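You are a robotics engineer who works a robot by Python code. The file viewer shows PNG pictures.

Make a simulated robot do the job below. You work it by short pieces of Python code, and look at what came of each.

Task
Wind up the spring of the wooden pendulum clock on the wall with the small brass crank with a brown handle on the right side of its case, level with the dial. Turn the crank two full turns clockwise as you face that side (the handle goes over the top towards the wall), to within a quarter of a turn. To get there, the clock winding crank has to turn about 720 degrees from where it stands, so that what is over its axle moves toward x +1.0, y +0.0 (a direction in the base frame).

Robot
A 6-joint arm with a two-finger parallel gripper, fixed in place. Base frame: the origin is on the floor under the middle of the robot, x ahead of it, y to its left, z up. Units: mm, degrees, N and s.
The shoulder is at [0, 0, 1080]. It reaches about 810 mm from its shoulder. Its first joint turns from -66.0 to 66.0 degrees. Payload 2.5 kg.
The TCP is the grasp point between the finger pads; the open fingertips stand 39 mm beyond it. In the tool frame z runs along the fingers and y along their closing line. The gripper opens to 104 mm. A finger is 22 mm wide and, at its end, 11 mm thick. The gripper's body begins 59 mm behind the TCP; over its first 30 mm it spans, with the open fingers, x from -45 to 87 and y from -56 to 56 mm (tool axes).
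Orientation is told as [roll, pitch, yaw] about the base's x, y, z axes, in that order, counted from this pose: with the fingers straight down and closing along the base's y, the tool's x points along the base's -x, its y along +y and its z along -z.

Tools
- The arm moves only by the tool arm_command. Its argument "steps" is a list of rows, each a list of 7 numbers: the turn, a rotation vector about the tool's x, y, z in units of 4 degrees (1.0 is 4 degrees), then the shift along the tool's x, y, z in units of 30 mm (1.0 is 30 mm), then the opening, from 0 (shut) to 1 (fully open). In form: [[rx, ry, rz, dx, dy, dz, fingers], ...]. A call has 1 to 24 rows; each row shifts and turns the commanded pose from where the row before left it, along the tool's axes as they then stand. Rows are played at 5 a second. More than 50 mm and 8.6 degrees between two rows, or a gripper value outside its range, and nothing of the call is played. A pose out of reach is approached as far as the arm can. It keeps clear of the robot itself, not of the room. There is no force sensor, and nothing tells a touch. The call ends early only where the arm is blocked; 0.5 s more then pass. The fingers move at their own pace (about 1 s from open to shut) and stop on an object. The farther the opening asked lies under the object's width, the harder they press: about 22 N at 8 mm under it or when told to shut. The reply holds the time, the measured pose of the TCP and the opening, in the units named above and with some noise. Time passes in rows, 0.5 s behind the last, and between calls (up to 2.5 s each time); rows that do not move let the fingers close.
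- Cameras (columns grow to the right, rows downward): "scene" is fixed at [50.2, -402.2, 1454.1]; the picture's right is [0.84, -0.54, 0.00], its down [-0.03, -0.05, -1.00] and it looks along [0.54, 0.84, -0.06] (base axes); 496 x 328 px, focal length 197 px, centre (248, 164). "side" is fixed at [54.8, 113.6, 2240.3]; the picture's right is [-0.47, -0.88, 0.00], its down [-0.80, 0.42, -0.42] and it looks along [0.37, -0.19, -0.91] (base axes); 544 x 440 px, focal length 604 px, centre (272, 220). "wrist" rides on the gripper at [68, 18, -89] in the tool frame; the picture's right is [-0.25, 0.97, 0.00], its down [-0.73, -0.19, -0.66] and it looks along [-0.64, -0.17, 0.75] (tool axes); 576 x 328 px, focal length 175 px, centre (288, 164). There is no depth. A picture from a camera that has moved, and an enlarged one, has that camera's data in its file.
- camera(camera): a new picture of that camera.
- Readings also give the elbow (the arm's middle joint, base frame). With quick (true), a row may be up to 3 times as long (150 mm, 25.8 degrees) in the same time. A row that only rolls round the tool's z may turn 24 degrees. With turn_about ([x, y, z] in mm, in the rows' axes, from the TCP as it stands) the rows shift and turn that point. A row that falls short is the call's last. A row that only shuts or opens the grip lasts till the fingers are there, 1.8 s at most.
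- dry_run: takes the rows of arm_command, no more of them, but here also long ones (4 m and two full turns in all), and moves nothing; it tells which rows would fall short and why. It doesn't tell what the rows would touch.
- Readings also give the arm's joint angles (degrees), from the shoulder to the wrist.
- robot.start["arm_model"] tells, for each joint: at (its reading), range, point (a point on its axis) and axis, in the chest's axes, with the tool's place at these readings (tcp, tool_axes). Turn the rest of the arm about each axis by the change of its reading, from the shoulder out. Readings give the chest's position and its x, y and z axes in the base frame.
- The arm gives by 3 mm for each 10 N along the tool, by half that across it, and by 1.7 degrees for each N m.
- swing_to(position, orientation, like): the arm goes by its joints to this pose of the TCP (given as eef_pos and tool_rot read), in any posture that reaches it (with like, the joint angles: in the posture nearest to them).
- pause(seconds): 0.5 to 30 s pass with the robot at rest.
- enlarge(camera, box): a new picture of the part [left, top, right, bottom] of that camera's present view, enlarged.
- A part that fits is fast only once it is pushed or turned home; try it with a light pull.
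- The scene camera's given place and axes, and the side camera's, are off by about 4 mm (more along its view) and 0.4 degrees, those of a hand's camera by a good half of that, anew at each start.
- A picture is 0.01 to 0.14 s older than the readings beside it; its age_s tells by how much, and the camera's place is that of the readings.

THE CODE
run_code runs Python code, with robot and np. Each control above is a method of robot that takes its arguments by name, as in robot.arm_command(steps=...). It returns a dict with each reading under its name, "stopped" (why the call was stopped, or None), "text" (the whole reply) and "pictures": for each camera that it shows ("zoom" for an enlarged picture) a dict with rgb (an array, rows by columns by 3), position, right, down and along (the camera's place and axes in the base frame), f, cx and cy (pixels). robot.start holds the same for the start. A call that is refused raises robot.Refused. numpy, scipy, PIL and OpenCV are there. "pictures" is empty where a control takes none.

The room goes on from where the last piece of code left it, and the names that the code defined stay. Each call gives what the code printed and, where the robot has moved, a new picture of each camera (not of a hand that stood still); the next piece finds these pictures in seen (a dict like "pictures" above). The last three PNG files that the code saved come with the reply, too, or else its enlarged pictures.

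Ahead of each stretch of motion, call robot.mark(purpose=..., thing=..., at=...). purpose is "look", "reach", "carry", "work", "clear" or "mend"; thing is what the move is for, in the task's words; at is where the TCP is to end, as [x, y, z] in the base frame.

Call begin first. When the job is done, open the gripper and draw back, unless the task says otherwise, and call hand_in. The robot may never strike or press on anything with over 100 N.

Request:
begin()

```text
The code runs in /workdir/runs/start0.
t: 0.0
eef_pos: [241.7, 16.7, 1282.0]
tool_rot: [-0.1, 0.0, 0.0]
finger_gap: 104.1
joint angles: [-4.1, -7.6, 0.0, 86.3, -44.8, 126.6, -40.8]
elbow: [-16.1, 0.1, 1411.1]
chest position: [-0.2, 1.1, 1081.0]
chest axes: [[1.0, 0.0, 0.0], [0.0, 1.0, 0.0], [0.0, 0.0, 1.0]]
at 0 s; pictures: scene, wrist, side
```

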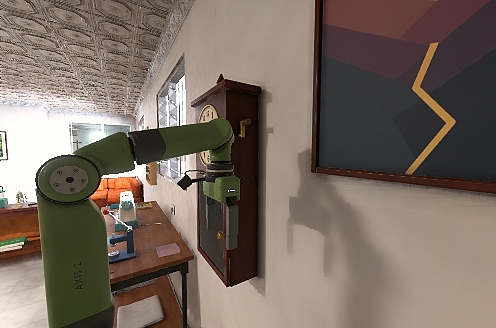

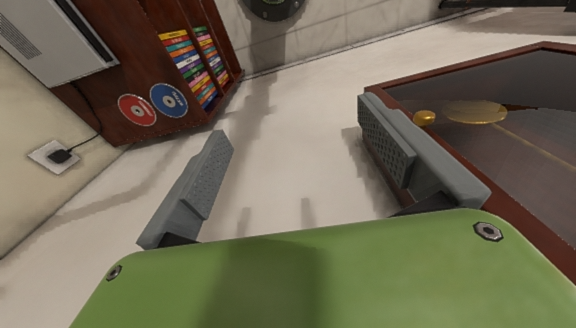

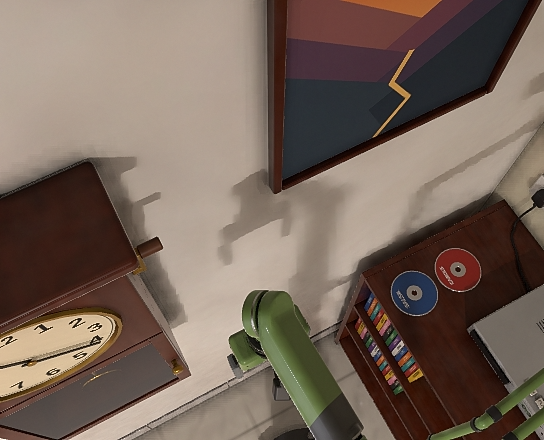

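```python
import json
print({k:(v if k!='pictures' else None) for k,v in robot.start.items()})
for k,p in robot.start['pictures'].items():
    print(k,{a:b for a,b in p.items() if a!='rgb'})
z1=robot.enlarge(camera='scene',box=[215,100,275,150])
z2=robot.enlarge(camera='side',box=[110,220,190,290])
for z in (z1,z2):
    print(z['text'])
    for k,p in z['pictures'].items():
        print(k,p['rgb'].shape,{a:b for a,b in p.items() if a!='rgb'})
```

```text
{'stopped': None, 'text': 't: 0.0\neef_pos: [241.7, 16.7, 1282.0]\ntool_rot: [-0.1, 0.0, 0.0]\nfinger_gap: 104.1\njoint angles: [-4.1, -7.6, 0.0, 86.3, -44.8, 126.6, -40.8]\nelbow: [-16.1, 0.1, 1411.1]\nchest position: [-0.2, 1.1, 1081.0]\nchest axes: [[1.0, 0.0, 0.0], [0.0, 1.0, 0.0], [0.0, 0.0, 1.0]]', 't': 0.0, 'eef_pos': [241.7, 16.7, 1282.0], 'tool_rot': [-0.1, 0.0, 0.0], 'finger_gap': 104.1, 'joint angles': [-4.1, -7.6, 0.0, 86.3, -44.8, 126.6, -40.8], 'elbow': [-16.1, 0.1, 1411.1], 'chest position': [-0.2, 1.1, 1081.0], 'chest axes': [[1.0, 0.0, 0.0], [0.0, 1.0, 0.0], [0.0, 0.0, 1.0]], 'pictures': None, 'arm_model': {'at': [-4.07, -7.63, 0.0, 86.26, -44.83, 126.61, -40.76], 'range': [[-64.0, 64.0], [-84.0, 118.0], [0.0, 0.0], [2.0, 147.0], [-164.0, 164.0], [-164.0, 164.0], [-172.0, 172.0]], 'point': [[0.0, 0.0, -115.0], [0.0, 0.0, 0.0], [-13.1, -0.9, 98.1], [-16.6, -1.2, 330.7], [62.5, 4.4, 374.6], [242.0, 17.2, 410.7], [242.0, 17.2, 346.7]], 'axis': [[0.0, 0.0, -1.0], [-0.071, 0.9975, 0.0], [0.0, 0.0, 0.0], [-0.071, 0.9975, 0.0], [0.9779, 0.0696, 0.1971], [0.5656, 0.6559, -0.5], [0.0001, 0.0002, -1.0]], 'slides': [False, False, False, False, False, False, False], 'tcp': [242.0, 17.3, 202.3], 'tool_axes': [[-1.0, 0.0002, -0.0001], [0.0002, 1.0, 0.0002], [0.0001, 0.0002, -1.0]]}}
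scene {'position': array([  50.2, -402.2, 1454.1]), 'right': array([ 0.84  , -0.5426,  0.    ]), 'down': array([-0.0347, -0.0537, -0.998 ]), 'along': array([ 0.5415,  0.8383, -0.0639]), 'f': 197.4, 'cx': 248.0, 'cy': 164.0, 'age_s': 0.103}
wrist {'position': array([ 174.1,   36.4, 1371.5]), 'right': array([2.546e-01, 9.670e-01, 2.000e-04]), 'down': array([ 0.7296, -0.1922,  0.6563]), 'along': array([ 0.6346, -0.1669, -0.7545]), 'f': 174.8, 'cx': 288.0, 'cy': 164.0, 'age_s': 0.095}
side {'position': array([  54.8,  113.6, 2240.3]), 'right': array([-0.4668, -0.8843,  0.    ]), 'down': array([-0.8042,  0.4245, -0.416 ]), 'along': array([ 0.3679, -0.1942, -0.9094]), 'f': 604.4, 'cx': 272.0, 'cy': 220.0, 'age_s': 0.092}
6.56 times; it has an f, cx and cy of its own
zoom (328, 496, 3) {'position': array([  50.2, -402.2, 1454.1]), 'right': array([ 0.84  , -0.5426,  0.    ]), 'down': array([-0.0347, -0.0537, -0.998 ]), 'along': array([ 0.5415,  0.8383, -0.0639]), 'f': 1294.9, 'cx': 267.7, 'cy': 419.8, 'age_s': 0.103}
6.29 times; it has an f, cx and cy of its own
zoom (440, 544, 3) {'position': array([  54.8,  113.6, 2240.3]), 'right': array([-0.4668, -0.8843,  0.    ]), 'down': array([-0.8042,  0.4245, -0.416 ]), 'along': array([ 0.3679, -0.1942, -0.9094]), 'f': 3799.4, 'cx': 1038.9, 'cy': 0.0, 'age_s': 0.092}
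at 0 s; pictures: 002_zoom.png, 003_zoom.png
```

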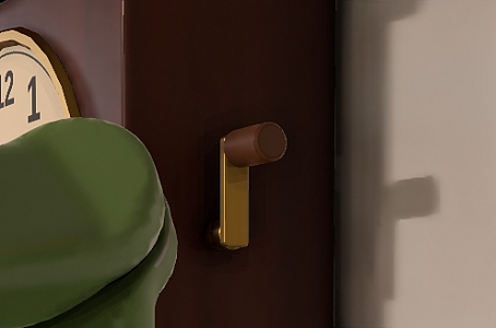

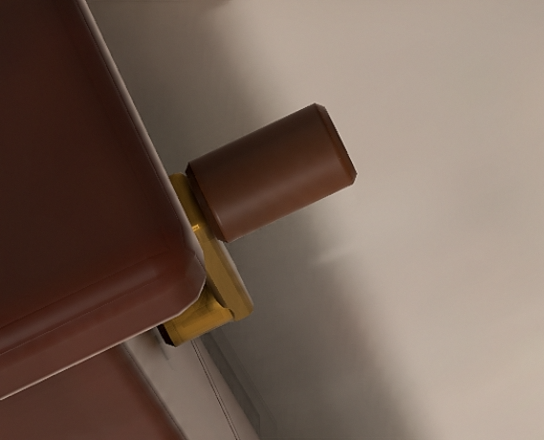

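```python
from PIL import Image
def ray(p,u,v):
    d=p['right']*(u-p['cx'])/p['f']+p['down']*(v-p['cy'])/p['f']+p['along']
    return np.array(p['position'],float),d/np.linalg.norm(d)
def tri(*obs):
    A=np.zeros((3,3));b=np.zeros(3);rs=[]
    for p,u,v in obs:
        o,d=ray(p,u,v);M=np.eye(3)-np.outer(d,d);A+=M;b+=M@o;rs.append((o,M))
    x=np.linalg.solve(A,b)
    return x.round(1),[round(float(np.linalg.norm(M@(x-o))),1) for o,M in rs]
def proj(p,X):
    d=np.array(X,float)-p['position']
    z=d@p['along']
    return np.array([p['cx']+p['f']*(d@p['right'])/z,p['cy']+p['f']*(d@p['down'])/z])
def onplane(p,u,v,ax,val):
    o,d=ray(p,u,v);return (o+d*(val-o[ax])/d[ax]).round(1)
S1=z1['pictures']['zoom'];D1=z2['pictures']['zoom']
print('tip',tri((S1,271,141),(D1,337,142)))
print('handle base',tri((S1,238,148),(D1,205,202)))
print('axle end',tri((S1,234,238),(D1,240,305)))
print('axle base',tri((S1,216,236),(D1,168,330)))
z3=robot.enlarge(camera='scene',box=[180,65,280,145])
z4=robot.enlarge(camera='side',box=[0,140,220,400])
z5=robot.enlarge(camera='scene',box=[180,200,300,300])
```

```text
tip (array([ 375.8,  101.5, 1543.1]), [1.4, 1.4])
handle base (array([ 375.7,  129.8, 1543.5]), [1.1, 1.1])
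axle end (array([ 372.8,  132.3, 1500.3]), [3.1, 3.1])
axle base (array([ 372.9,  147.9, 1502.6]), [2.2, 2.2])
at 0 s; pictures: 004_zoom.png, 005_zoom.png, 006_zoom.png
```

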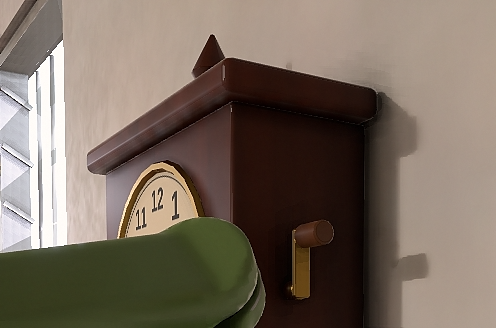

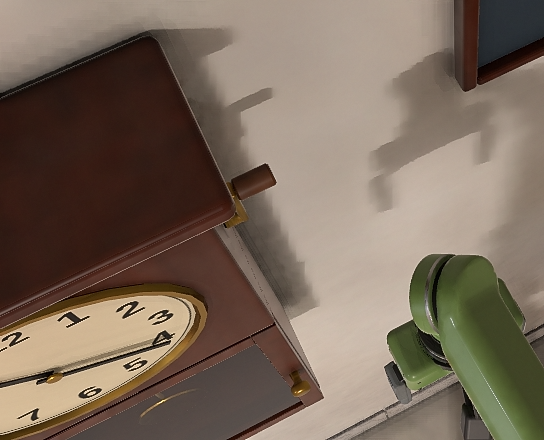

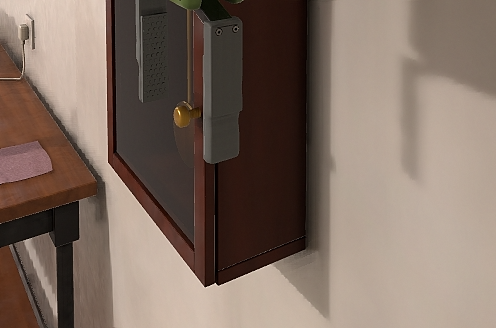

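```python
S3=z3['pictures']['zoom'];D4=z4['pictures']['zoom'];S5=z5['pictures']['zoom']
print('cap front top',tri((S3,225,60),(D4,230,203)))
print('cap back top',tri((S3,375,90),(D4,150,35)))
print('case bottom front',tri((S5,207,286),(D4,323,398)))
S0=robot.start['pictures']['scene'];D0=robot.start['pictures']['side']
print('painting corner',tri((S0,312,171),(D0,276,192)))
for y in (147,150,153):
    print(y,'case back edge',onplane(S3,365,200,1,y),'front',onplane(S3,232,200,1,y),'bottom back',onplane(S5,305,248,1,y), 'cap under',onplane(S3,232,103,1,y))
for nm,z in (('s1',S1),('d1',D1)):
    Image.fromarray(z['rgb']).resize((z['rgb'].shape[1]*2,z['rgb'].shape[0]*2),Image.LANCZOS).save(nm+'.png')
```

```text
cap front top (array([ 313.6,  133.7, 1663.7]), [0.4, 0.4])
cap back top (array([ 445.9,  134.1, 1665.1]), [1.5, 1.5])
case bottom front (array([ 327.6,  153.6, 1011. ]), [1.7, 1.7])
painting corner (array([ 431.2,  -92.2, 1407.4]), [0.3, 0.3])
147 case back edge [ 447.4  147.  1580.9] front [ 325.4  147.  1568.5] bottom back [ 444.7  147.  1013. ] cap under [ 326.   147.  1639.2]
150 case back edge [ 449.5  150.  1581.6] front [ 326.9  150.  1569.1] bottom back [ 446.9  150.  1010.6] cap under [ 327.5  150.  1640.2]
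153 case back edge [ 451.7  153.  1582.3] front [ 328.4  153.  1569.8] bottom back [ 449.   153.  1008.2] cap under [ 329.   153.  1641.2]
at 0 s; pictures: s1.png, d1.png
```

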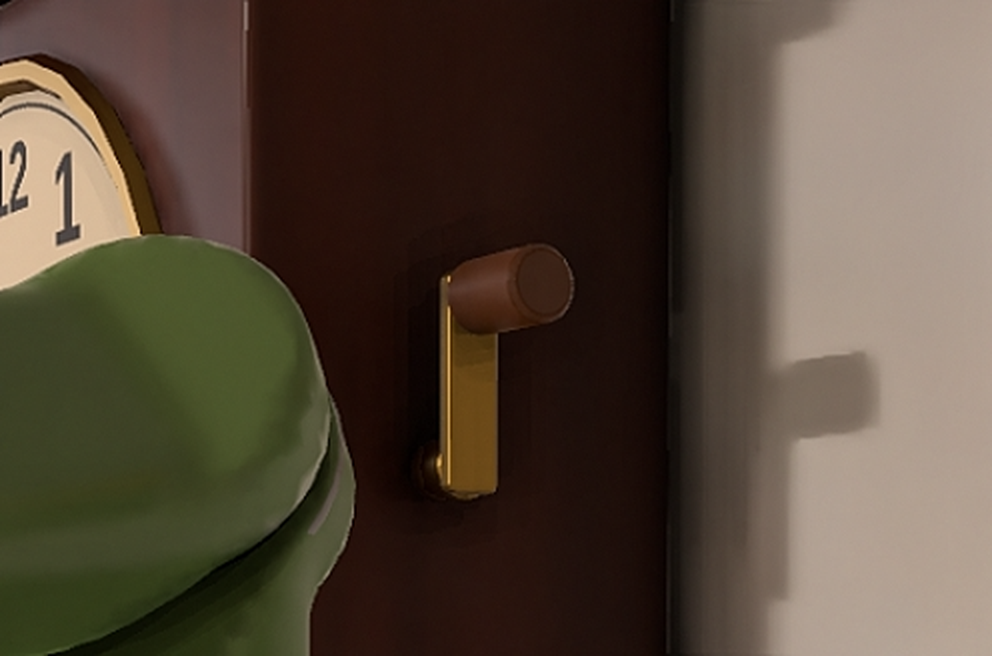

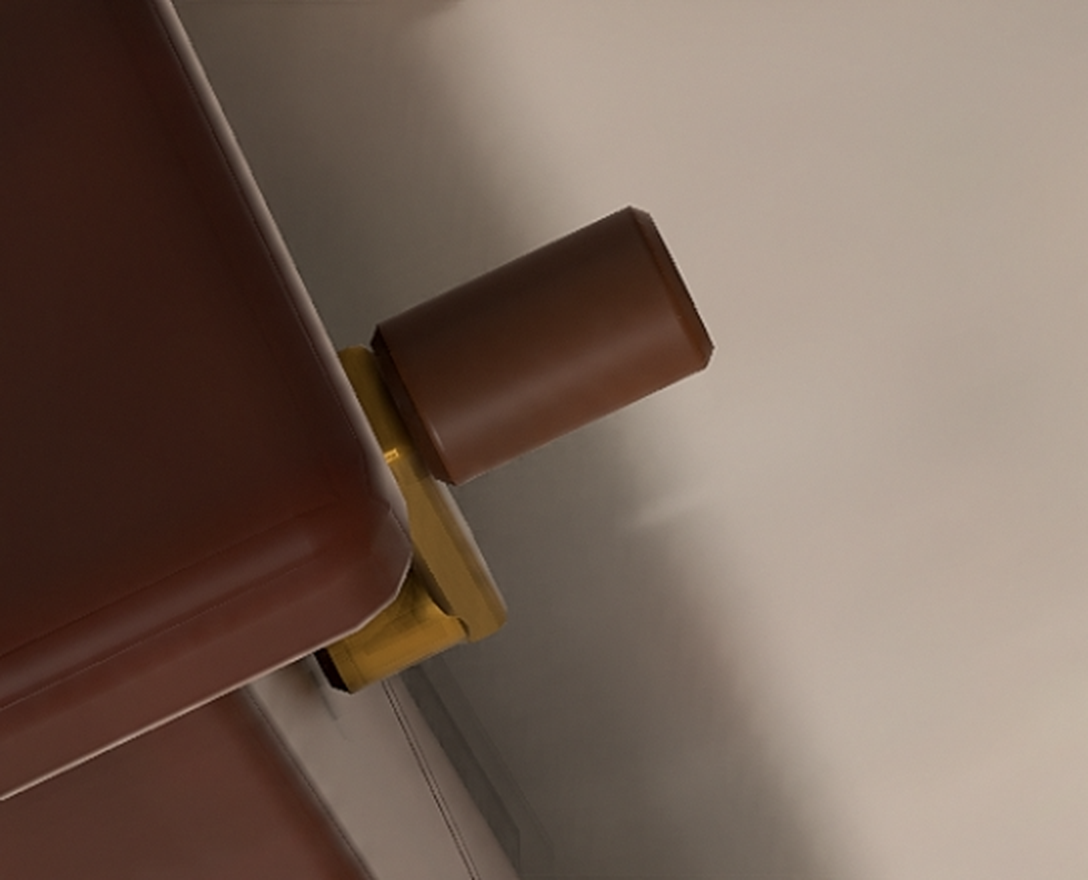

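```python
from scipy.spatial.transform import Rotation as Rot, Slerp
from scipy.optimize import least_squares
R0=np.diag([-1.,1,-1])
def R_of(rpy): return Rot.from_euler('xyz',rpy,degrees=True).as_matrix()@R0
def rpy_of(R): return Rot.from_matrix(R@R0.T).as_euler('xyz',degrees=True)
AM=robot.start['arm_model'];CH=np.array([0,0,1080.])
def fk(q,full=False):
    R=np.eye(3);t=np.zeros(3);pts=[]
    for i in range(7):
        a=np.array(AM['axis'][i]);p=np.array(AM['point'][i])
        pts.append(R@p+t+CH)
        if np.linalg.norm(a)<.5: continue
        Ri=Rot.from_rotvec(a/np.linalg.norm(a)*np.radians(q[i]-AM['at'][i])).as_matrix()
        t=t+R@(p-Ri@p);R=R@Ri
    P=R@np.array(AM['tcp'])+t+CH;RR=R@np.array(AM['tool_axes']).T
    return (P,RR,pts) if full else (P,RR)
def ik(P,R,q0):
    idx=[0,1,3,4,5,6]
    def f(x):
        q=np.zeros(7);q[idx]=x;p,r=fk(q)
        return np.r_[p-P,200*Rot.from_matrix(r@R.T).as_rotvec()]
    s=least_squares(f,np.array(q0,float)[idx]);q=np.zeros(7);q[idx]=s.x
    return q,np.linalg.norm(s.fun)
def Rgrip(th):
    t=np.radians(th);z=np.array([np.cos(t),np.sin(t),0]);x=np.array([np.sin(t),-np.cos(t),0])
    return np.c_[x,np.cross(z,x),z]
def rows_from(P,R,poses):
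    rows=[]
    for p,r,g in poses:
        rv=np.degrees(Rot.from_matrix(R.T@r).as_rotvec())/4;d=R.T@(p-P)/30
        rows.append([*map(float,rv),*map(float,d),float(g)]);P,R=p,r
    return rows
Pc=np.array(robot.start['eef_pos']);Rc=R_of(robot.start['tool_rot'])
for th in (35,45):
  for flip in (1,-1):
    Rg=Rgrip(th)@np.diag([flip,flip,1]);a=Rg[:,2]
    H=np.array([376,111,1543.]);pre=H-a*(27+55)
    print('th',th,'flip',flip,'turn',np.degrees(Rot.from_matrix(Rc.T@Rg).magnitude()))
    sl=Slerp([0,1],Rot.from_matrix([Rc,Rg]));q=np.array(AM['at'])
    for s in np.linspace(0,1,21)[1:]:
        r=sl(s).as_matrix();p=Pc+(pre-Pc)*s;q,e=ik(p,r,q)
        if round(s*20)%4==0: print(round(s,2),q.round(0),round(e,1),'tip',(p+39*r[:,2]).round(0),'wrist',(p-208*r[:,2]).round(0))
    for ang in range(0,361,60):
        h=np.array([376+42*np.sin(np.radians(ang)),111,1501+42*np.cos(np.radians(ang))]);q,e=ik(h-27*a,Rg,q);print('   ',ang,q.round(0),round(e,1))
```

```text
th 35 flip 1 turn 141.85183994733686
0.2 [-15. -14.   0.  83. -49. 114. -44.] 0.0 tip [ 269.   22. 1298.] wrist [ 184.   50. 1528.]
0.4 [-23. -20.   0.  84. -49.  95. -48.] 0.0 tip [ 294.   32. 1357.] wrist [ 132.   55. 1542.]
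0.6 [-18. -26.   0.  88. -34.  69. -63.] 0.0 tip [ 316.   47. 1420.] wrist [ 101.   33. 1540.]
0.8 [   4.  -27.    0.   89.   17.   53. -115.] 0.0 tip [ 332.   66. 1482.] wrist [ 102.   -8. 1536.]
1.0 [  22.  -19.    0.   83.   54.   71. -170.] 0.0 tip [ 341.   86. 1543.] wrist [ 138.  -55. 1543.]
    0 [   7.  -13.    0.   79.   51.   56. -161.] 0.0
    60 [   6.   -9.    0.   81.   56.   52. -167.] 0.0
    120 [   6.  -12.    0.   92.   67.   49. -179.] 0.0
    180 [   7.  -19.    0.  102.   70.   50. -184.] 0.0
    240 [   9.  -24.    0.  101.   63.   53. -176.] 0.0
    300 [   9.  -21.    0.   90.   55.   56. -166.] 0.0
    360 [   7.  -13.    0.   79.   51.   56. -161.] 0.0
th 35 flip -1 turn 102.39118047003248
0.2 [  8.  -8.   0.  78. -29. 128. -40.] 0.0 tip [ 262.   37. 1297.] wrist [ 220.  -30. 1531.]
0.4 [ 19.  -9.   0.  73.  -8. 125. -33.] 0.0 tip [ 282.   54. 1355.] wrist [ 194.  -65. 1553.]
0.6 [ 26. -11.   0.  74.  14. 115. -21.] 0.0 tip [ 303.   69. 1416.] wrist [ 169.  -83. 1557.]
0.8 [ 28. -15.   0.  78.  36.  98.  -6.] 0.0 tip [ 323.   80. 1479.] wrist [ 149.  -80. 1552.]
1.0 [ 22. -19.   0.  83.  54.  71.  10.] 0.0 tip [ 341.   86. 1543.] wrist [ 138.  -55. 1543.]
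    0 [  7. -13.   0.  79.  51.  56.  19.] 0.0
    60 [ 6. -9.  0. 81. 56. 52. 13.] 0.0
    120 [  6. -12.   0.  92.  67.  49.   1.] 0.0
    180 [  7. -19.   0. 102.  70.  50.  -4.] 0.0
    240 [  9. -24.   0. 101.  63.  53.   4.] 0.0
    300 [  9. -21.   0.  90.  55.  56.  14.] 0.0
    360 [  7. -13.   0.  79.  51.  56.  19.] 0.0
th 45 flip 1 turn 148.57218802599374
0.2 [-13. -15.   0.  84. -45. 111. -45.] 0.0 tip [ 271.   21. 1298.] wrist [ 182.   41. 1527.]
0.4 [-15. -22.   0.  86. -37.  89. -55.] 0.0 tip [ 299.   31. 1358.] wrist [ 131.   35. 1539.]
0.6 [ -1. -26.   0.  89.  -7.  66. -85.] 0.0 tip [ 321.   45. 1420.] wrist [ 107.    3. 1536.]
0.8 [  21.  -23.    0.   88.   38.   69. -142.] 0.0 tip [ 337.   63. 1483.] wrist [ 120.  -45. 1532.]
1.0 [  29.  -12.    0.   78.   57.   90. -182.] 0.0 tip [ 346.   81. 1543.] wrist [ 171.  -94. 1543.]
    0 [  15.   -8.    0.   75.   56.   74. -174.] 0.0
    60 [  13.   -4.    0.   76.   59.   70. -178.] 0.0
    120 [  13.   -7.    0.   88.   66.   68. -188.] 0.0
    180 [  15.  -13.    0.   98.   68.   70. -193.] 0.0
    240 [  18.  -18.    0.   97.   64.   75. -189.] 0.0
    300 [  18.  -16.    0.   86.   59.   76. -179.] 0.0
    360 [  15.   -8.    0.   75.   56.   74. -174.] 0.0
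th 45 flip -1 turn 98.50735334864264
0.2 [  9.  -7.   0.  76. -30. 132. -44.] 0.0 tip [ 262.   35. 1297.] wrist [ 228.  -35. 1532.]
0.4 [ 20.  -6.   0.  70. -11. 133. -41.] 0.0 tip [ 284.   51. 1355.] wrist [ 211.  -76. 1553.]
0.6 [ 28.  -6.   0.  69.  11. 126. -30.] 0.0 tip [ 305.   65. 1416.] wrist [ 193. -102. 1559.]
0.8 [ 32.  -9.   0.  73.  35. 111. -15.] 0.0 tip [ 326.   75. 1479.] wrist [ 178. -109. 1553.]
1.0 [ 29. -12.   0.  78.  57.  90.  -2.] 0.0 tip [ 346.   81. 1543.] wrist [ 171.  -94. 1543.]
    0 [15. -8.  0. 75. 56. 74.  6.] 0.0
    60 [13. -4.  0. 76. 59. 70.  2.] 0.0
    120 [13. -7.  0. 88. 66. 68. -8.] 0.0
    180 [ 15. -13.   0.  98.  68.  70. -14.] 0.0
    240 [ 18. -18.   0.  97.  64.  75.  -9.] 0.0
    300 [ 18. -16.   0.  86.  59.  76.   1.] 0.0
    360 [15. -8.  0. 75. 56. 74.  6.] 0.0
at 0 s; pictures: none, as the robot has not moved
```

```python
TH=40
Rg=Rgrip(TH)@np.diag([-1,-1,1]);a=Rg[:,2]
H=np.array([376,110,1543.]);pre=H-a*(27+45)
sl=Slerp([0,1],Rot.from_matrix([Rc,Rg]))
N=20;poses=[]
body=np.array([[x,y,z] for x in(-45,87) for y in(-56,56) for z in(-59,-89)]+[[x,y,39] for x in(-11,11) for y in(-63,63)]+[[100,18,-75],[100,18,-120]])
for i in range(1,N+1):
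    s=i/N;s=s*s*(3-2*s)
    r=sl(s).as_matrix();p=Pc+(pre-Pc)*s
    poses.append((p,r,1.0 if i<4 else 0.45))
    B=p+body@r.T
    if i%2==0: print(i,p.round(0),'max x',B[:,0].max().round(0),'max y',B[:,1].max().round(0))
rows=rows_from(Pc,Rc,poses)
print(robot.dry_run(steps=rows)['text'])
print(pre,rpy_of(Rg))
circ=[(np.array([376+42*np.sin(t),110,1501+42*np.cos(t)])-27*a,Rg,.45) for t in np.radians(np.arange(0,361,30))]
print(robot.dry_run(steps=rows_from(Pc,Rc,[poses[9],poses[-1]]+circ))['text'])
```

```text
2 [ 244.   18. 1289.] max x 289.0 max y 83.0
4 [ 250.   22. 1309.] max x 294.0 max y 90.0
6 [ 259.   27. 1338.] max x 300.0 max y 99.0
8 [ 270.   33. 1374.] max x 305.0 max y 107.0
10 [ 281.   40. 1412.] max x 319.0 max y 111.0
12 [ 293.   47. 1451.] max x 334.0 max y 111.0
14 [ 304.   54. 1487.] max x 345.0 max y 108.0
16 [ 313.   59. 1516.] max x 352.0 max y 103.0
18 [ 319.   62. 1536.] max x 356.0 max y 99.0
20 [ 321.   64. 1543.] max x 358.0 max y 97.0
every row is in reach
[ 320.8448001   63.7192921 1543.       ] [ 90.   0. -50.]
every row is in reach
at 0 s; pictures: scene, wrist, side
```

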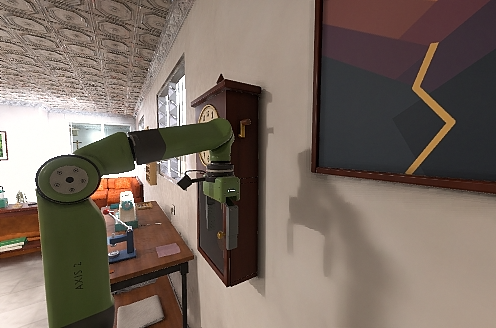

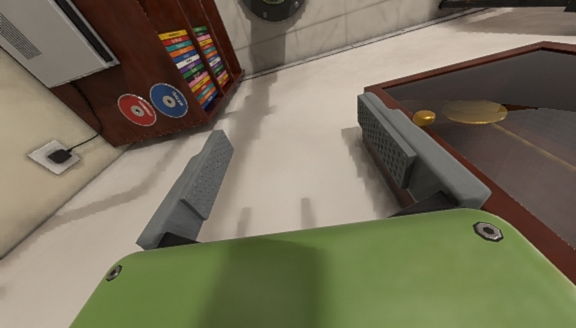

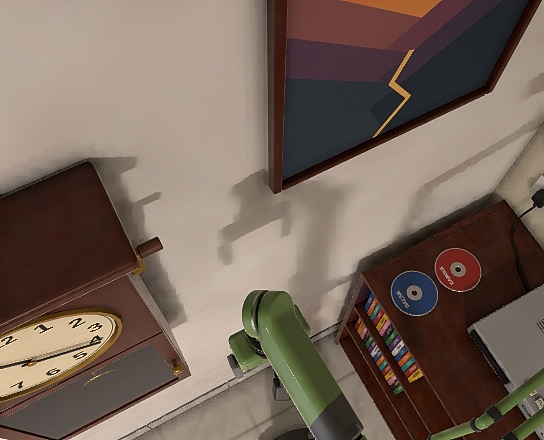

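```python
robot.mark(purpose='reach',thing='brown handle of the clock winding crank',at=[float(v) for v in pre.round(1)])
r=robot.arm_command(steps=rows);print(r['text'],r['stopped'])
Pc,Rc=pre.copy(),Rg.copy()
W=r['pictures'].get('wrist') or robot.camera(camera='wrist')['pictures']['wrist']
print({k:v for k,v in W.items() if k!='rgb'})
print(proj(W,[376,101.5,1543]),proj(W,[376,130,1543]),proj(W,[376,148,1501]))
```

```text
t: 4.3
eef_pos: [320.8, 63.8, 1544.8]
tool_rot: [90.1, 0.2, -49.8]
finger_gap: 46.6
joint angles: [23.7, -14.8, 0.0, 80.1, 56.2, 78.5, 5.0]
elbow: [-52.5, 24.0, 1406.4]
joints allow a turn about the tool's z of: [160.0, -170.0]
chest position: [-0.2, 1.1, 1081.0]
chest axes: [[1.0, 0.0, 0.0], [0.0, 1.0, 0.0], [0.0, 0.0, 1.0]] None
{'position': array([ 208.2,   58.2, 1561.9]), 'right': array([ 0.1644, -0.1941,  0.9671]), 'down': array([-0.0308, -0.981 , -0.1916]), 'along': array([ 0.9859,  0.0017, -0.1673]), 'f': 174.8, 'cx': 288.0, 'cy': 164.0, 'age_s': 0.091}
[288.9364419  118.37560983] [283.2049108   89.42236329] [239.53017447  82.859104  ]
at 4 s; pictures: scene, wrist, side
```

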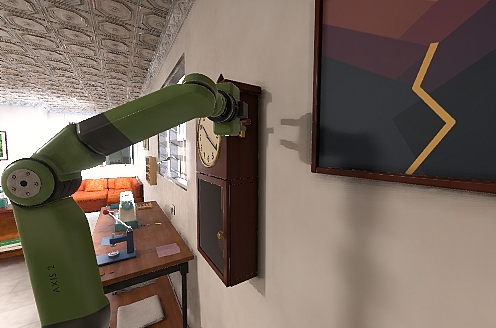

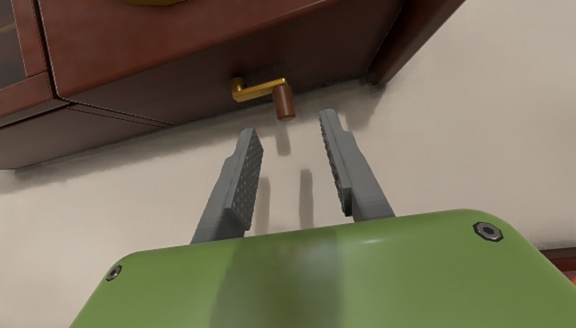

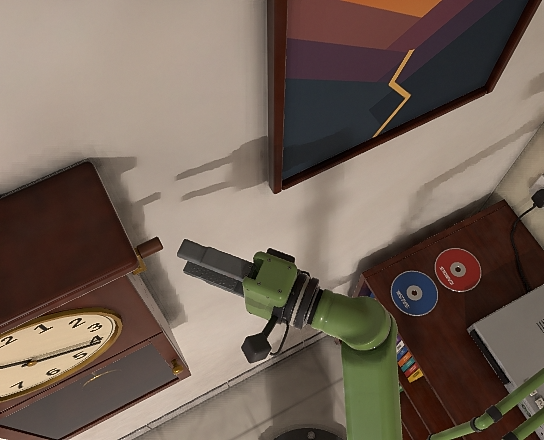

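```python
w1=robot.enlarge(camera='wrist',box=[215,65,320,130])['pictures']['zoom']
w2=robot.enlarge(camera='wrist',box=[215,70,390,170])['pictures']['zoom']
d2=robot.enlarge(camera='side',box=[125,215,235,305])['pictures']['zoom']
def show(p,name,pts=(),k=2):
    import cv2
    im=np.array(Image.fromarray(p['rgb']).resize((p['rgb'].shape[1]*k,p['rgb'].shape[0]*k),Image.LANCZOS))
    for X in pts:
        u,v=proj(p,X)*k;cv2.circle(im,(int(round(u)),int(round(v))),2,(0,255,0),-1)
    Image.fromarray(im).save(name)
Pm=np.array(r['eef_pos']);Rm=R_of(r['tool_rot'])
tips=[Pm+Rm@np.array([x,y,39]) for x in(-11,11) for y in(-34.3,-23.3,23.3,34.3)]
show(w1,'w1.png');show(w2,'w2.png',tips);show(d2,'d2.png',tips)
for p in (w1,w2,d2): print({k:v for k,v in p.items() if k!='rgb'})
```

```text
{'position': array([ 208.2,   58.2, 1561.9]), 'right': array([ 0.1644, -0.1941,  0.9671]), 'down': array([-0.0308, -0.981 , -0.1916]), 'along': array([ 0.9859,  0.0017, -0.1673]), 'f': 882.2, 'cx': 391.4, 'cy': 499.6, 'age_s': 0.091}
{'position': array([ 208.2,   58.2, 1561.9]), 'right': array([ 0.1644, -0.1941,  0.9671]), 'down': array([-0.0308, -0.981 , -0.1916]), 'along': array([ 0.9859,  0.0017, -0.1673]), 'f': 573.4, 'cx': 240.4, 'cy': 308.3, 'age_s': 0.091}
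{'position': array([  54.8,  113.6, 2240.3]), 'right': array([-0.4668, -0.8843,  0.    ]), 'down': array([-0.8042,  0.4245, -0.416 ]), 'along': array([ 0.3679, -0.1942, -0.9094]), 'f': 2955.1, 'cx': 721.8, 'cy': 24.4, 'age_s': 0.089}
at 4 s; pictures: w1.png, w2.png, d2.png
```

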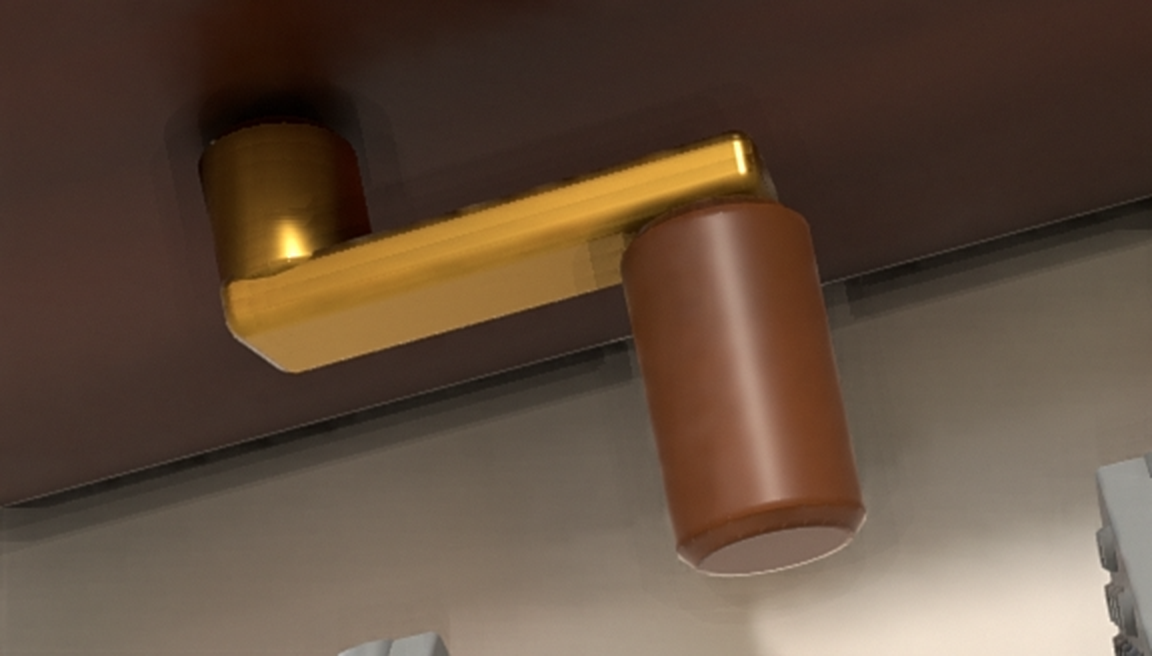

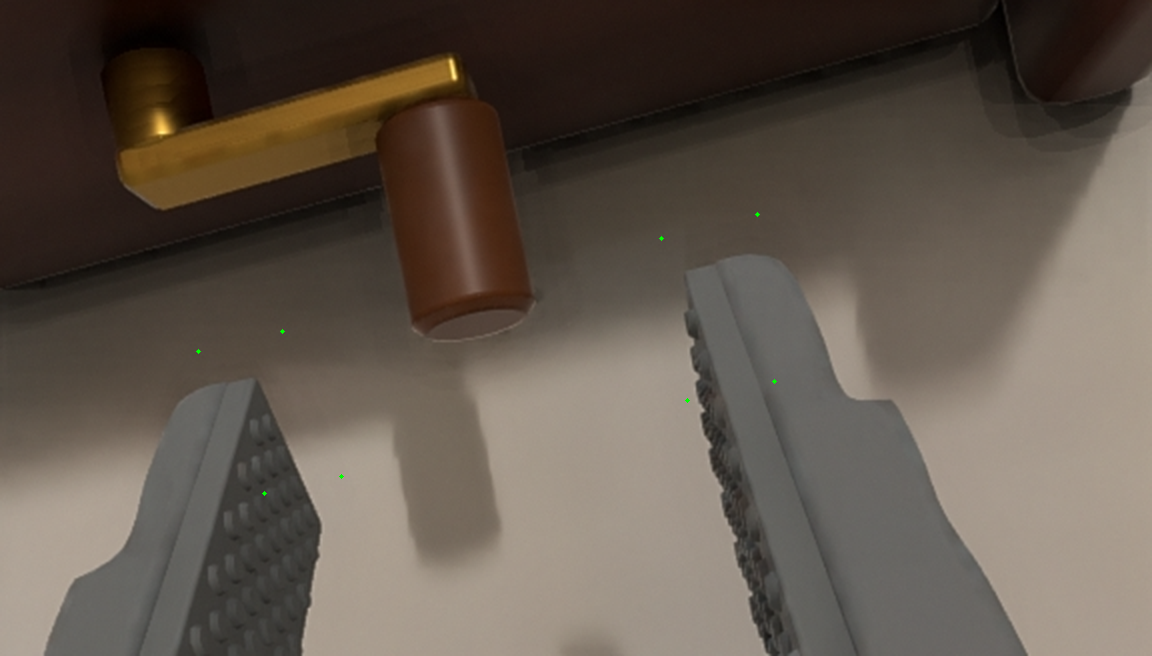

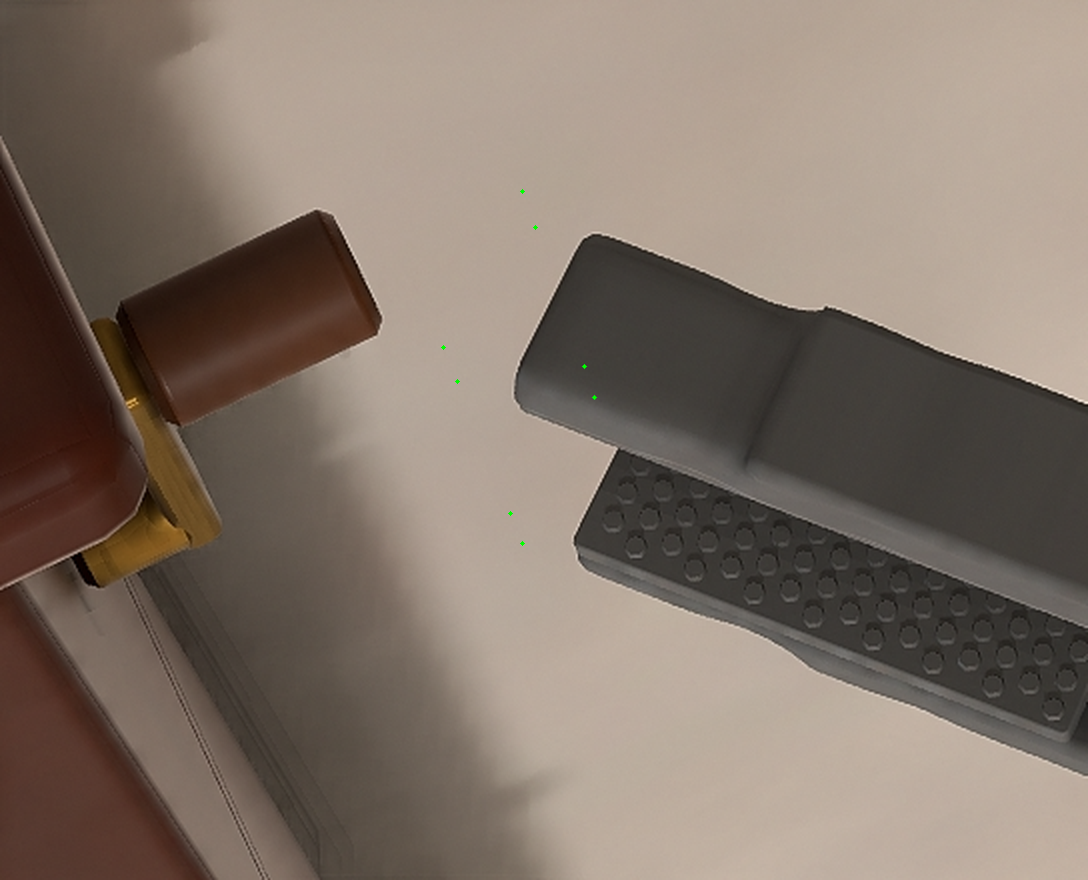

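```python
def tt(p,u,v): return (p,u/2,v/2)
X,e=tri(tt(w2,255,379),tt(d2,575,541));print('lower pad tip +x corner',X,e,(Rm.T@(X-Pm)).round(1))
# single-camera, on the pad planes
def onplane_g(p,u,v,P0,n):
    o,d=ray(p,u,v);return o+d*((P0-o)@n)/(d@n)
for nm,p,u,v,y in (('w lower +x',w2,255,379,-24.3),('w lower -x',w2,321,523,-24.3),('d lower +x',d2,575,541,-24.3),('d lower back',d2,1068,735,-24.3)):
    X=onplane_g(p,u/2,v/2,Pm+Rm[:,1]*y,Rm[:,1]);print(nm,(Rm.T@(X-Pm)).round(1))
for nm,p,u,v,x in (('w lower',w2,255,379,11),('w upper',w2,686,272,11),('w upper out',w2,775,255,11)):
    X=onplane_g(p,u/2,v/2,Pm+Rm[:,0]*x,Rm[:,0]);print(nm,(Rm.T@(X-Pm)).round(1))
W0=robot.start['pictures']['wrist'];P0=np.array(robot.start['eef_pos']);R00=R_of(robot.start['tool_rot'])
show(W0,'w0.png',[P0+R00@np.array([x,y,z]) for x in(-11,11) for y in(-52,52) for z in (39,31)],k=3)
print('tip',tri((S1,272,141),tt(D1,676,283),tt(w1,771,551)))
print('tip ws',tri(tt(D1,676,283),tt(w1,771,551)))
print('tip wsc',tri((S1,272,141),tt(w1,771,551)))
```

```text
lower pad tip +x corner [ 337.2   91.2 1519.1] [0.3, 0.3] [ 10.3 -25.8  30.2]
w lower +x [ 12.  -24.3  26. ]
w lower -x [ -9.7 -24.3  27. ]
d lower +x [ 11.  -24.3  29.9]
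d lower back [ 11.1 -24.3 -39.5]
w lower [ 11.  -25.   27.9]
w upper [11.  24.9 29. ]
w upper out [11.  34.3 28. ]
tip (array([ 376. ,  101. , 1541.9]), [2.1, 1.4, 1.2])
tip ws (array([ 375.8,  101.4, 1540.7]), [0.6, 0.6])
tip wsc (array([ 376.7,  100.5, 1542.1]), [1.5, 1.5])
at 4 s; pictures: w0.png
```

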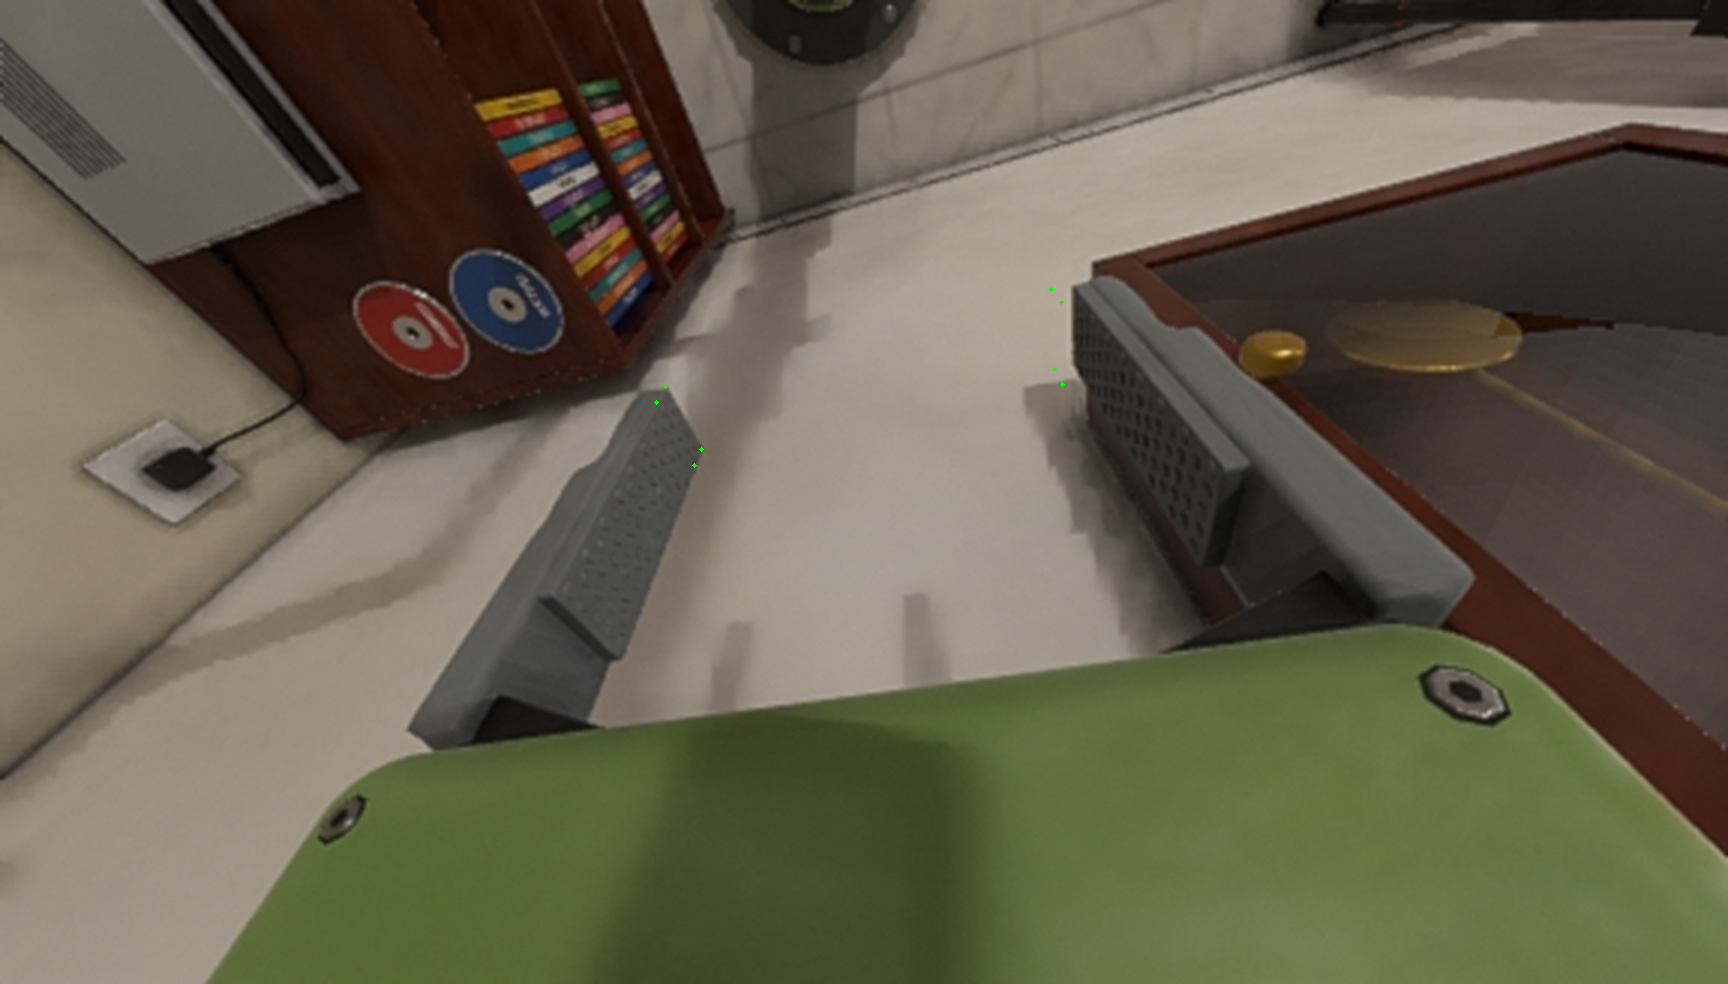

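```python
def ang_xz(p,u,v):
    o,d=ray(p,u/2,v/2);return np.arctan2(d[2],d[0])
o=w1['position']
for nm,L,Rr in (('handle',[(622,265),(676,548)],[(808,220),(865,508)]),('axle',[(199,168),(219,280)],[(358,155),(371,235)])):
    l=[ang_xz(w1,*x) for x in L];rr=[ang_xz(w1,*x) for x in Rr]
    c=(np.mean(l)+np.mean(rr))/2;h=(np.mean(rr)-np.mean(l))/2
    for x in (374,376):
        print(nm,np.degrees(l).round(2),np.degrees(rr).round(2),'x',x,'z',round(o[2]+(x-o[0])*np.tan(c),2),'rad',round((x-o[0])/np.cos(c)*np.sin(h),2))
print('arm edges scene',[onplane(S1,u/2,v/2,1,131) for u,v in((498,340),(498,485),(448,320),(449,485),(472,494))])
print('arm wrist on x=369.5',[onplane(w1,u/2,v/2,0,369.5) for u,v in((230,282),(238,335),(735,135),(745,185),(600,232))])
print('axle on case',[onplane(w1,u/2,v/2,0,376) for u,v in((199,168),(358,150))])
print('handle base',[onplane(w1,u/2,v/2,0,376) for u,v in((622,262),(808,218),(676,548),(865,508),(771,551))])
o=D1['position']
for nm,L,Rr in (('handle',[(378,326),(628,208)],[(458,484),(706,367)]),):
    l=[ang_xz(D1,*x) for x in L];rr=[ang_xz(D1,*x) for x in Rr]
    c=(np.mean(l)+np.mean(rr))/2;h=abs(np.mean(rr)-np.mean(l))/2
    z=1541;print(nm,np.degrees(l).round(2),np.degrees(rr).round(2),'x',o[0]+(z-o[2])/np.tan(c),'rad',(z-o[2])/np.sin(c)*np.sin(h))
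l=[ang_xz(D1,*x) for x in [(352,692),(462,642)]];c=np.mean(l)
print('axle near edge',np.degrees(l),'x centre',o[0]+(1501-o[2])/np.tan(c)+7/abs(np.sin(c)))
import cv2
def wire(p,name,C,Hh,k=2):
    im=np.array(Image.fromarray(p['rgb']).resize((p['rgb'].shape[1]*k,p['rgb'].shape[0]*k),Image.LANCZOS))
    for c,rad,ys in ((Hh,9,(103,128)),(C,7,(136,149))):
        for y in ys:
            pts=np.array([proj(p,[c[0]+rad*np.cos(t),y,c[1]+rad*np.sin(t)])*k for t in np.linspace(0,2*np.pi,40)])
            cv2.polylines(im,[pts.round().astype(np.int32)],True,(0,255,0),1)
    Image.fromarray(im).save(name)
wire(w1,'a.png',(375.5,1501),(376,1541));wire(D1,'b.png',(375.5,1501),(376,1541));wire(S1,'c.png',(375.5,1501),(376,1541))
```

```text
handle [-10.13 -10.19] [-3.93 -3.93] x 374 z 1541.41 rad 9.07
handle [-10.13 -10.19] [-3.93 -3.93] x 376 z 1541.16 rad 9.18
axle [-22.77 -22.83] [-17.79 -17.88] x 374 z 1500.51 rad 7.65
axle [-22.77 -22.83] [-17.79 -17.88] x 376 z 1499.77 rad 7.74
arm edges scene [array([ 383.9,  131. , 1534.2]), array([ 383.9,  131. , 1499.5]), array([ 369.9,  131. , 1537.9]), array([ 370.1,  131. , 1499. ]), array([ 376.5,  131. , 1497.1])]
arm wrist on x=369.5 [array([ 369.5,  136.8, 1495.1]), array([ 369.5,  131.6, 1494.8]), array([ 369.5,  137.1, 1545.8]), array([ 369.5,  132.4, 1545.8]), array([ 369.5,  131.8, 1531.7])]
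axle on case [array([ 376. ,  151.9, 1491.5]), array([ 376. ,  149.1, 1508.1])]
handle base [array([ 376. ,  131.4, 1532. ]), array([ 376. ,  130.8, 1550.4]), array([ 376. ,  103.3, 1531.7]), array([ 376. ,  102.7, 1550.4]), array([ 376. ,  100.8, 1540.8])]
handle [-64.72 -64.72] [-66.03 -66.03] x 375.362898790146 rad 8.766076550008261
axle near edge [-67.07266285 -67.08850985] x centre 374.98777834231936
at 4 s; pictures: a.png, b.png, c.png
```

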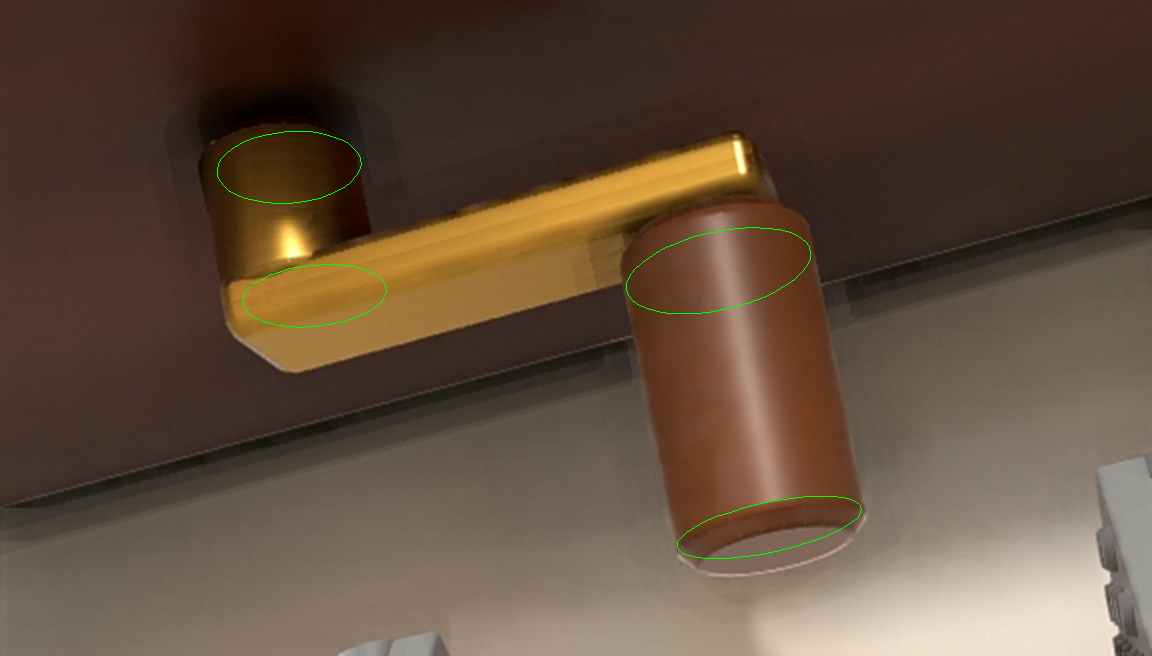

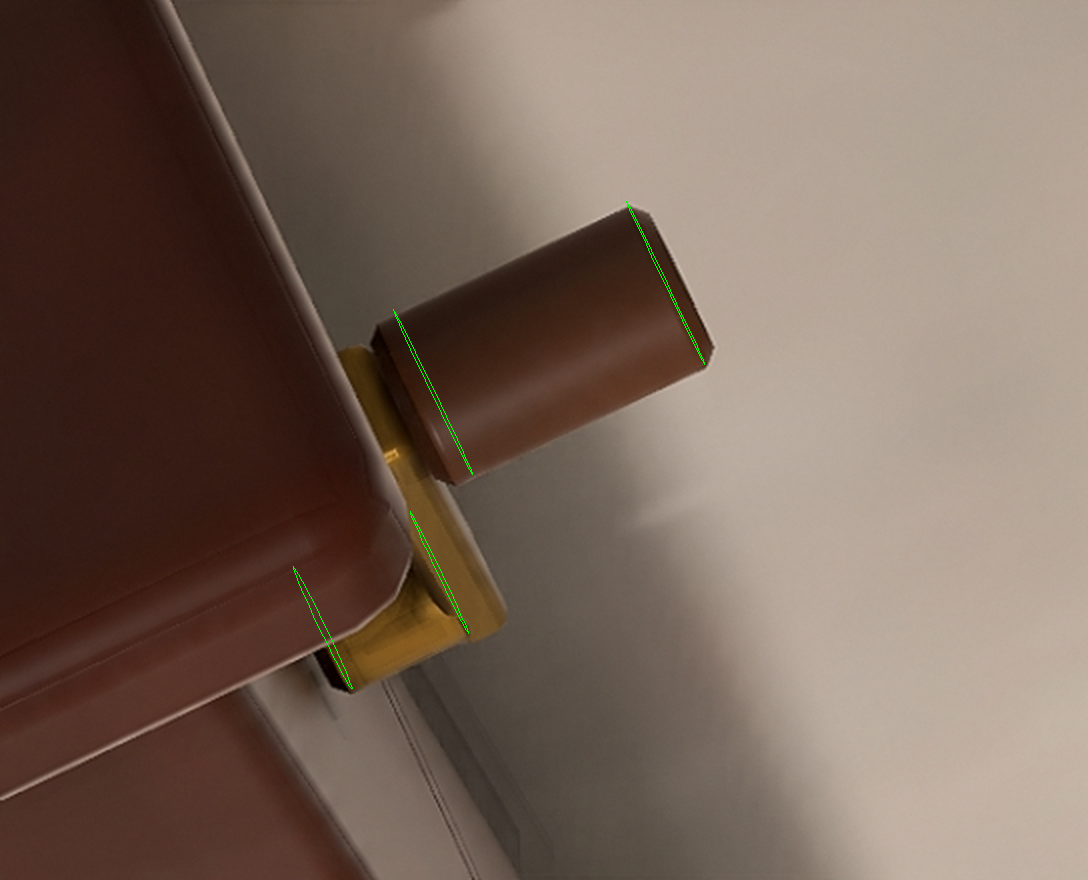

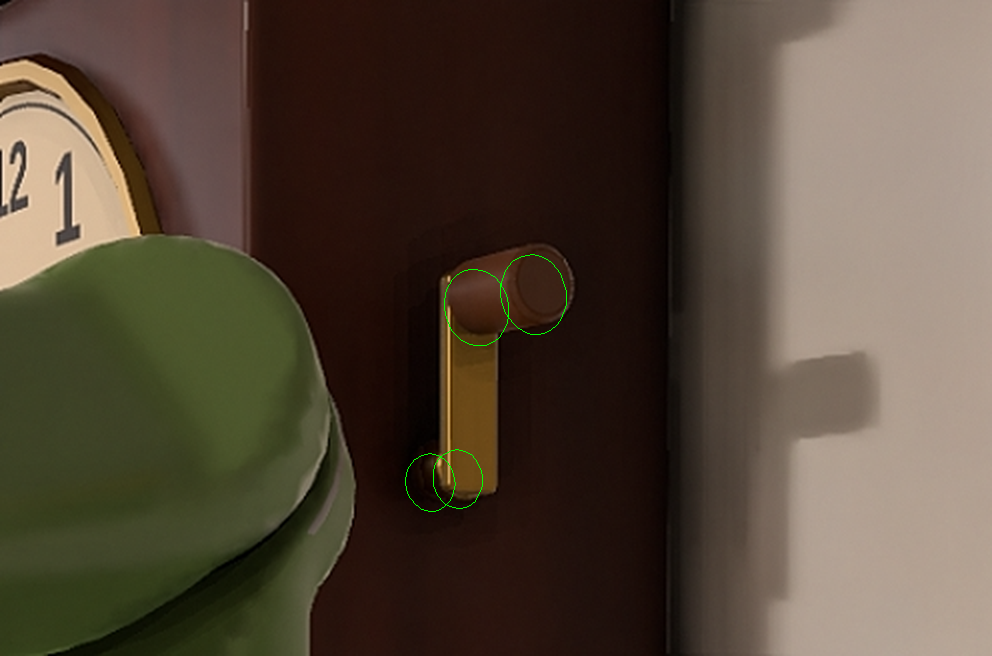

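```python
print('wall',[onplane(w1,u/2,v/2,1,151.5) for u,v in((0,507),(1152,197))])
rd=[robot.camera(camera='scene') for _ in range(1)]
print(rd[0]['text'], rd[0].keys())
Pc=Pm.copy();Rc=Rm.copy()
if 'eef_pos' in rd[0]: print(rd[0]['eef_pos'])
Hc=np.array([375.8,110.4,1541.2]);G=Hc-a*12.8
Rc=Rg.copy()
poses=[(Pc+(G-Pc)*s,Rg,0.28) for s in (0.15,0.42,0.7,0.9,1.0)]
robot.mark(purpose='reach',thing='brown handle of the clock winding crank',at=[float(v) for v in G.round(1)])
r=robot.arm_command(steps=rows_from(Pc,Rc,poses));print(r['text'],r['stopped'],G)
Pc=G.copy()
Pm=np.array(r['eef_pos']);Rm=R_of(r['tool_rot'])
w3=robot.enlarge(camera='wrist',box=[205,85,365,185])['pictures']['zoom']
d3=robot.enlarge(camera='side',box=[120,220,210,295])['pictures']['zoom']
g=r['finger_gap']/2
tips=[Pm+Rm@np.array([x,y,26.5]) for x in(-11,11) for y in(-g-1.5,g+1.5,g+11)]
show(w3,'w3.png',tips);show(d3,'d3.png',tips)
```

```text
wall [array([ 446.1,  151.5, 1421.8]), array([ 445.2,  151.5, 1589.9])]
taken dict_keys(['stopped', 'text', 'taken', 'pictures'])
t: 5.7
eef_pos: [367.2, 103.0, 1537.8]
tool_rot: [90.1, 0.2, -49.8]
finger_gap: 29.4
joint angles: [8.9, -9.7, 0.0, 77.1, 54.9, 61.8, 12.3]
elbow: [-27.3, 5.7, 1409.8]
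joints allow a turn about the tool's z of: [160.0, -180.0]
chest position: [-0.2, 1.1, 1081.0]
chest axes: [[1.0, 0.0, 0.0], [0.0, 1.0, 0.0], [0.0, 0.0, 1.0]] None [ 365.99463113  102.1723186  1541.2       ]
at 6 s; pictures: scene, wrist, side, w3.png, d3.png
```

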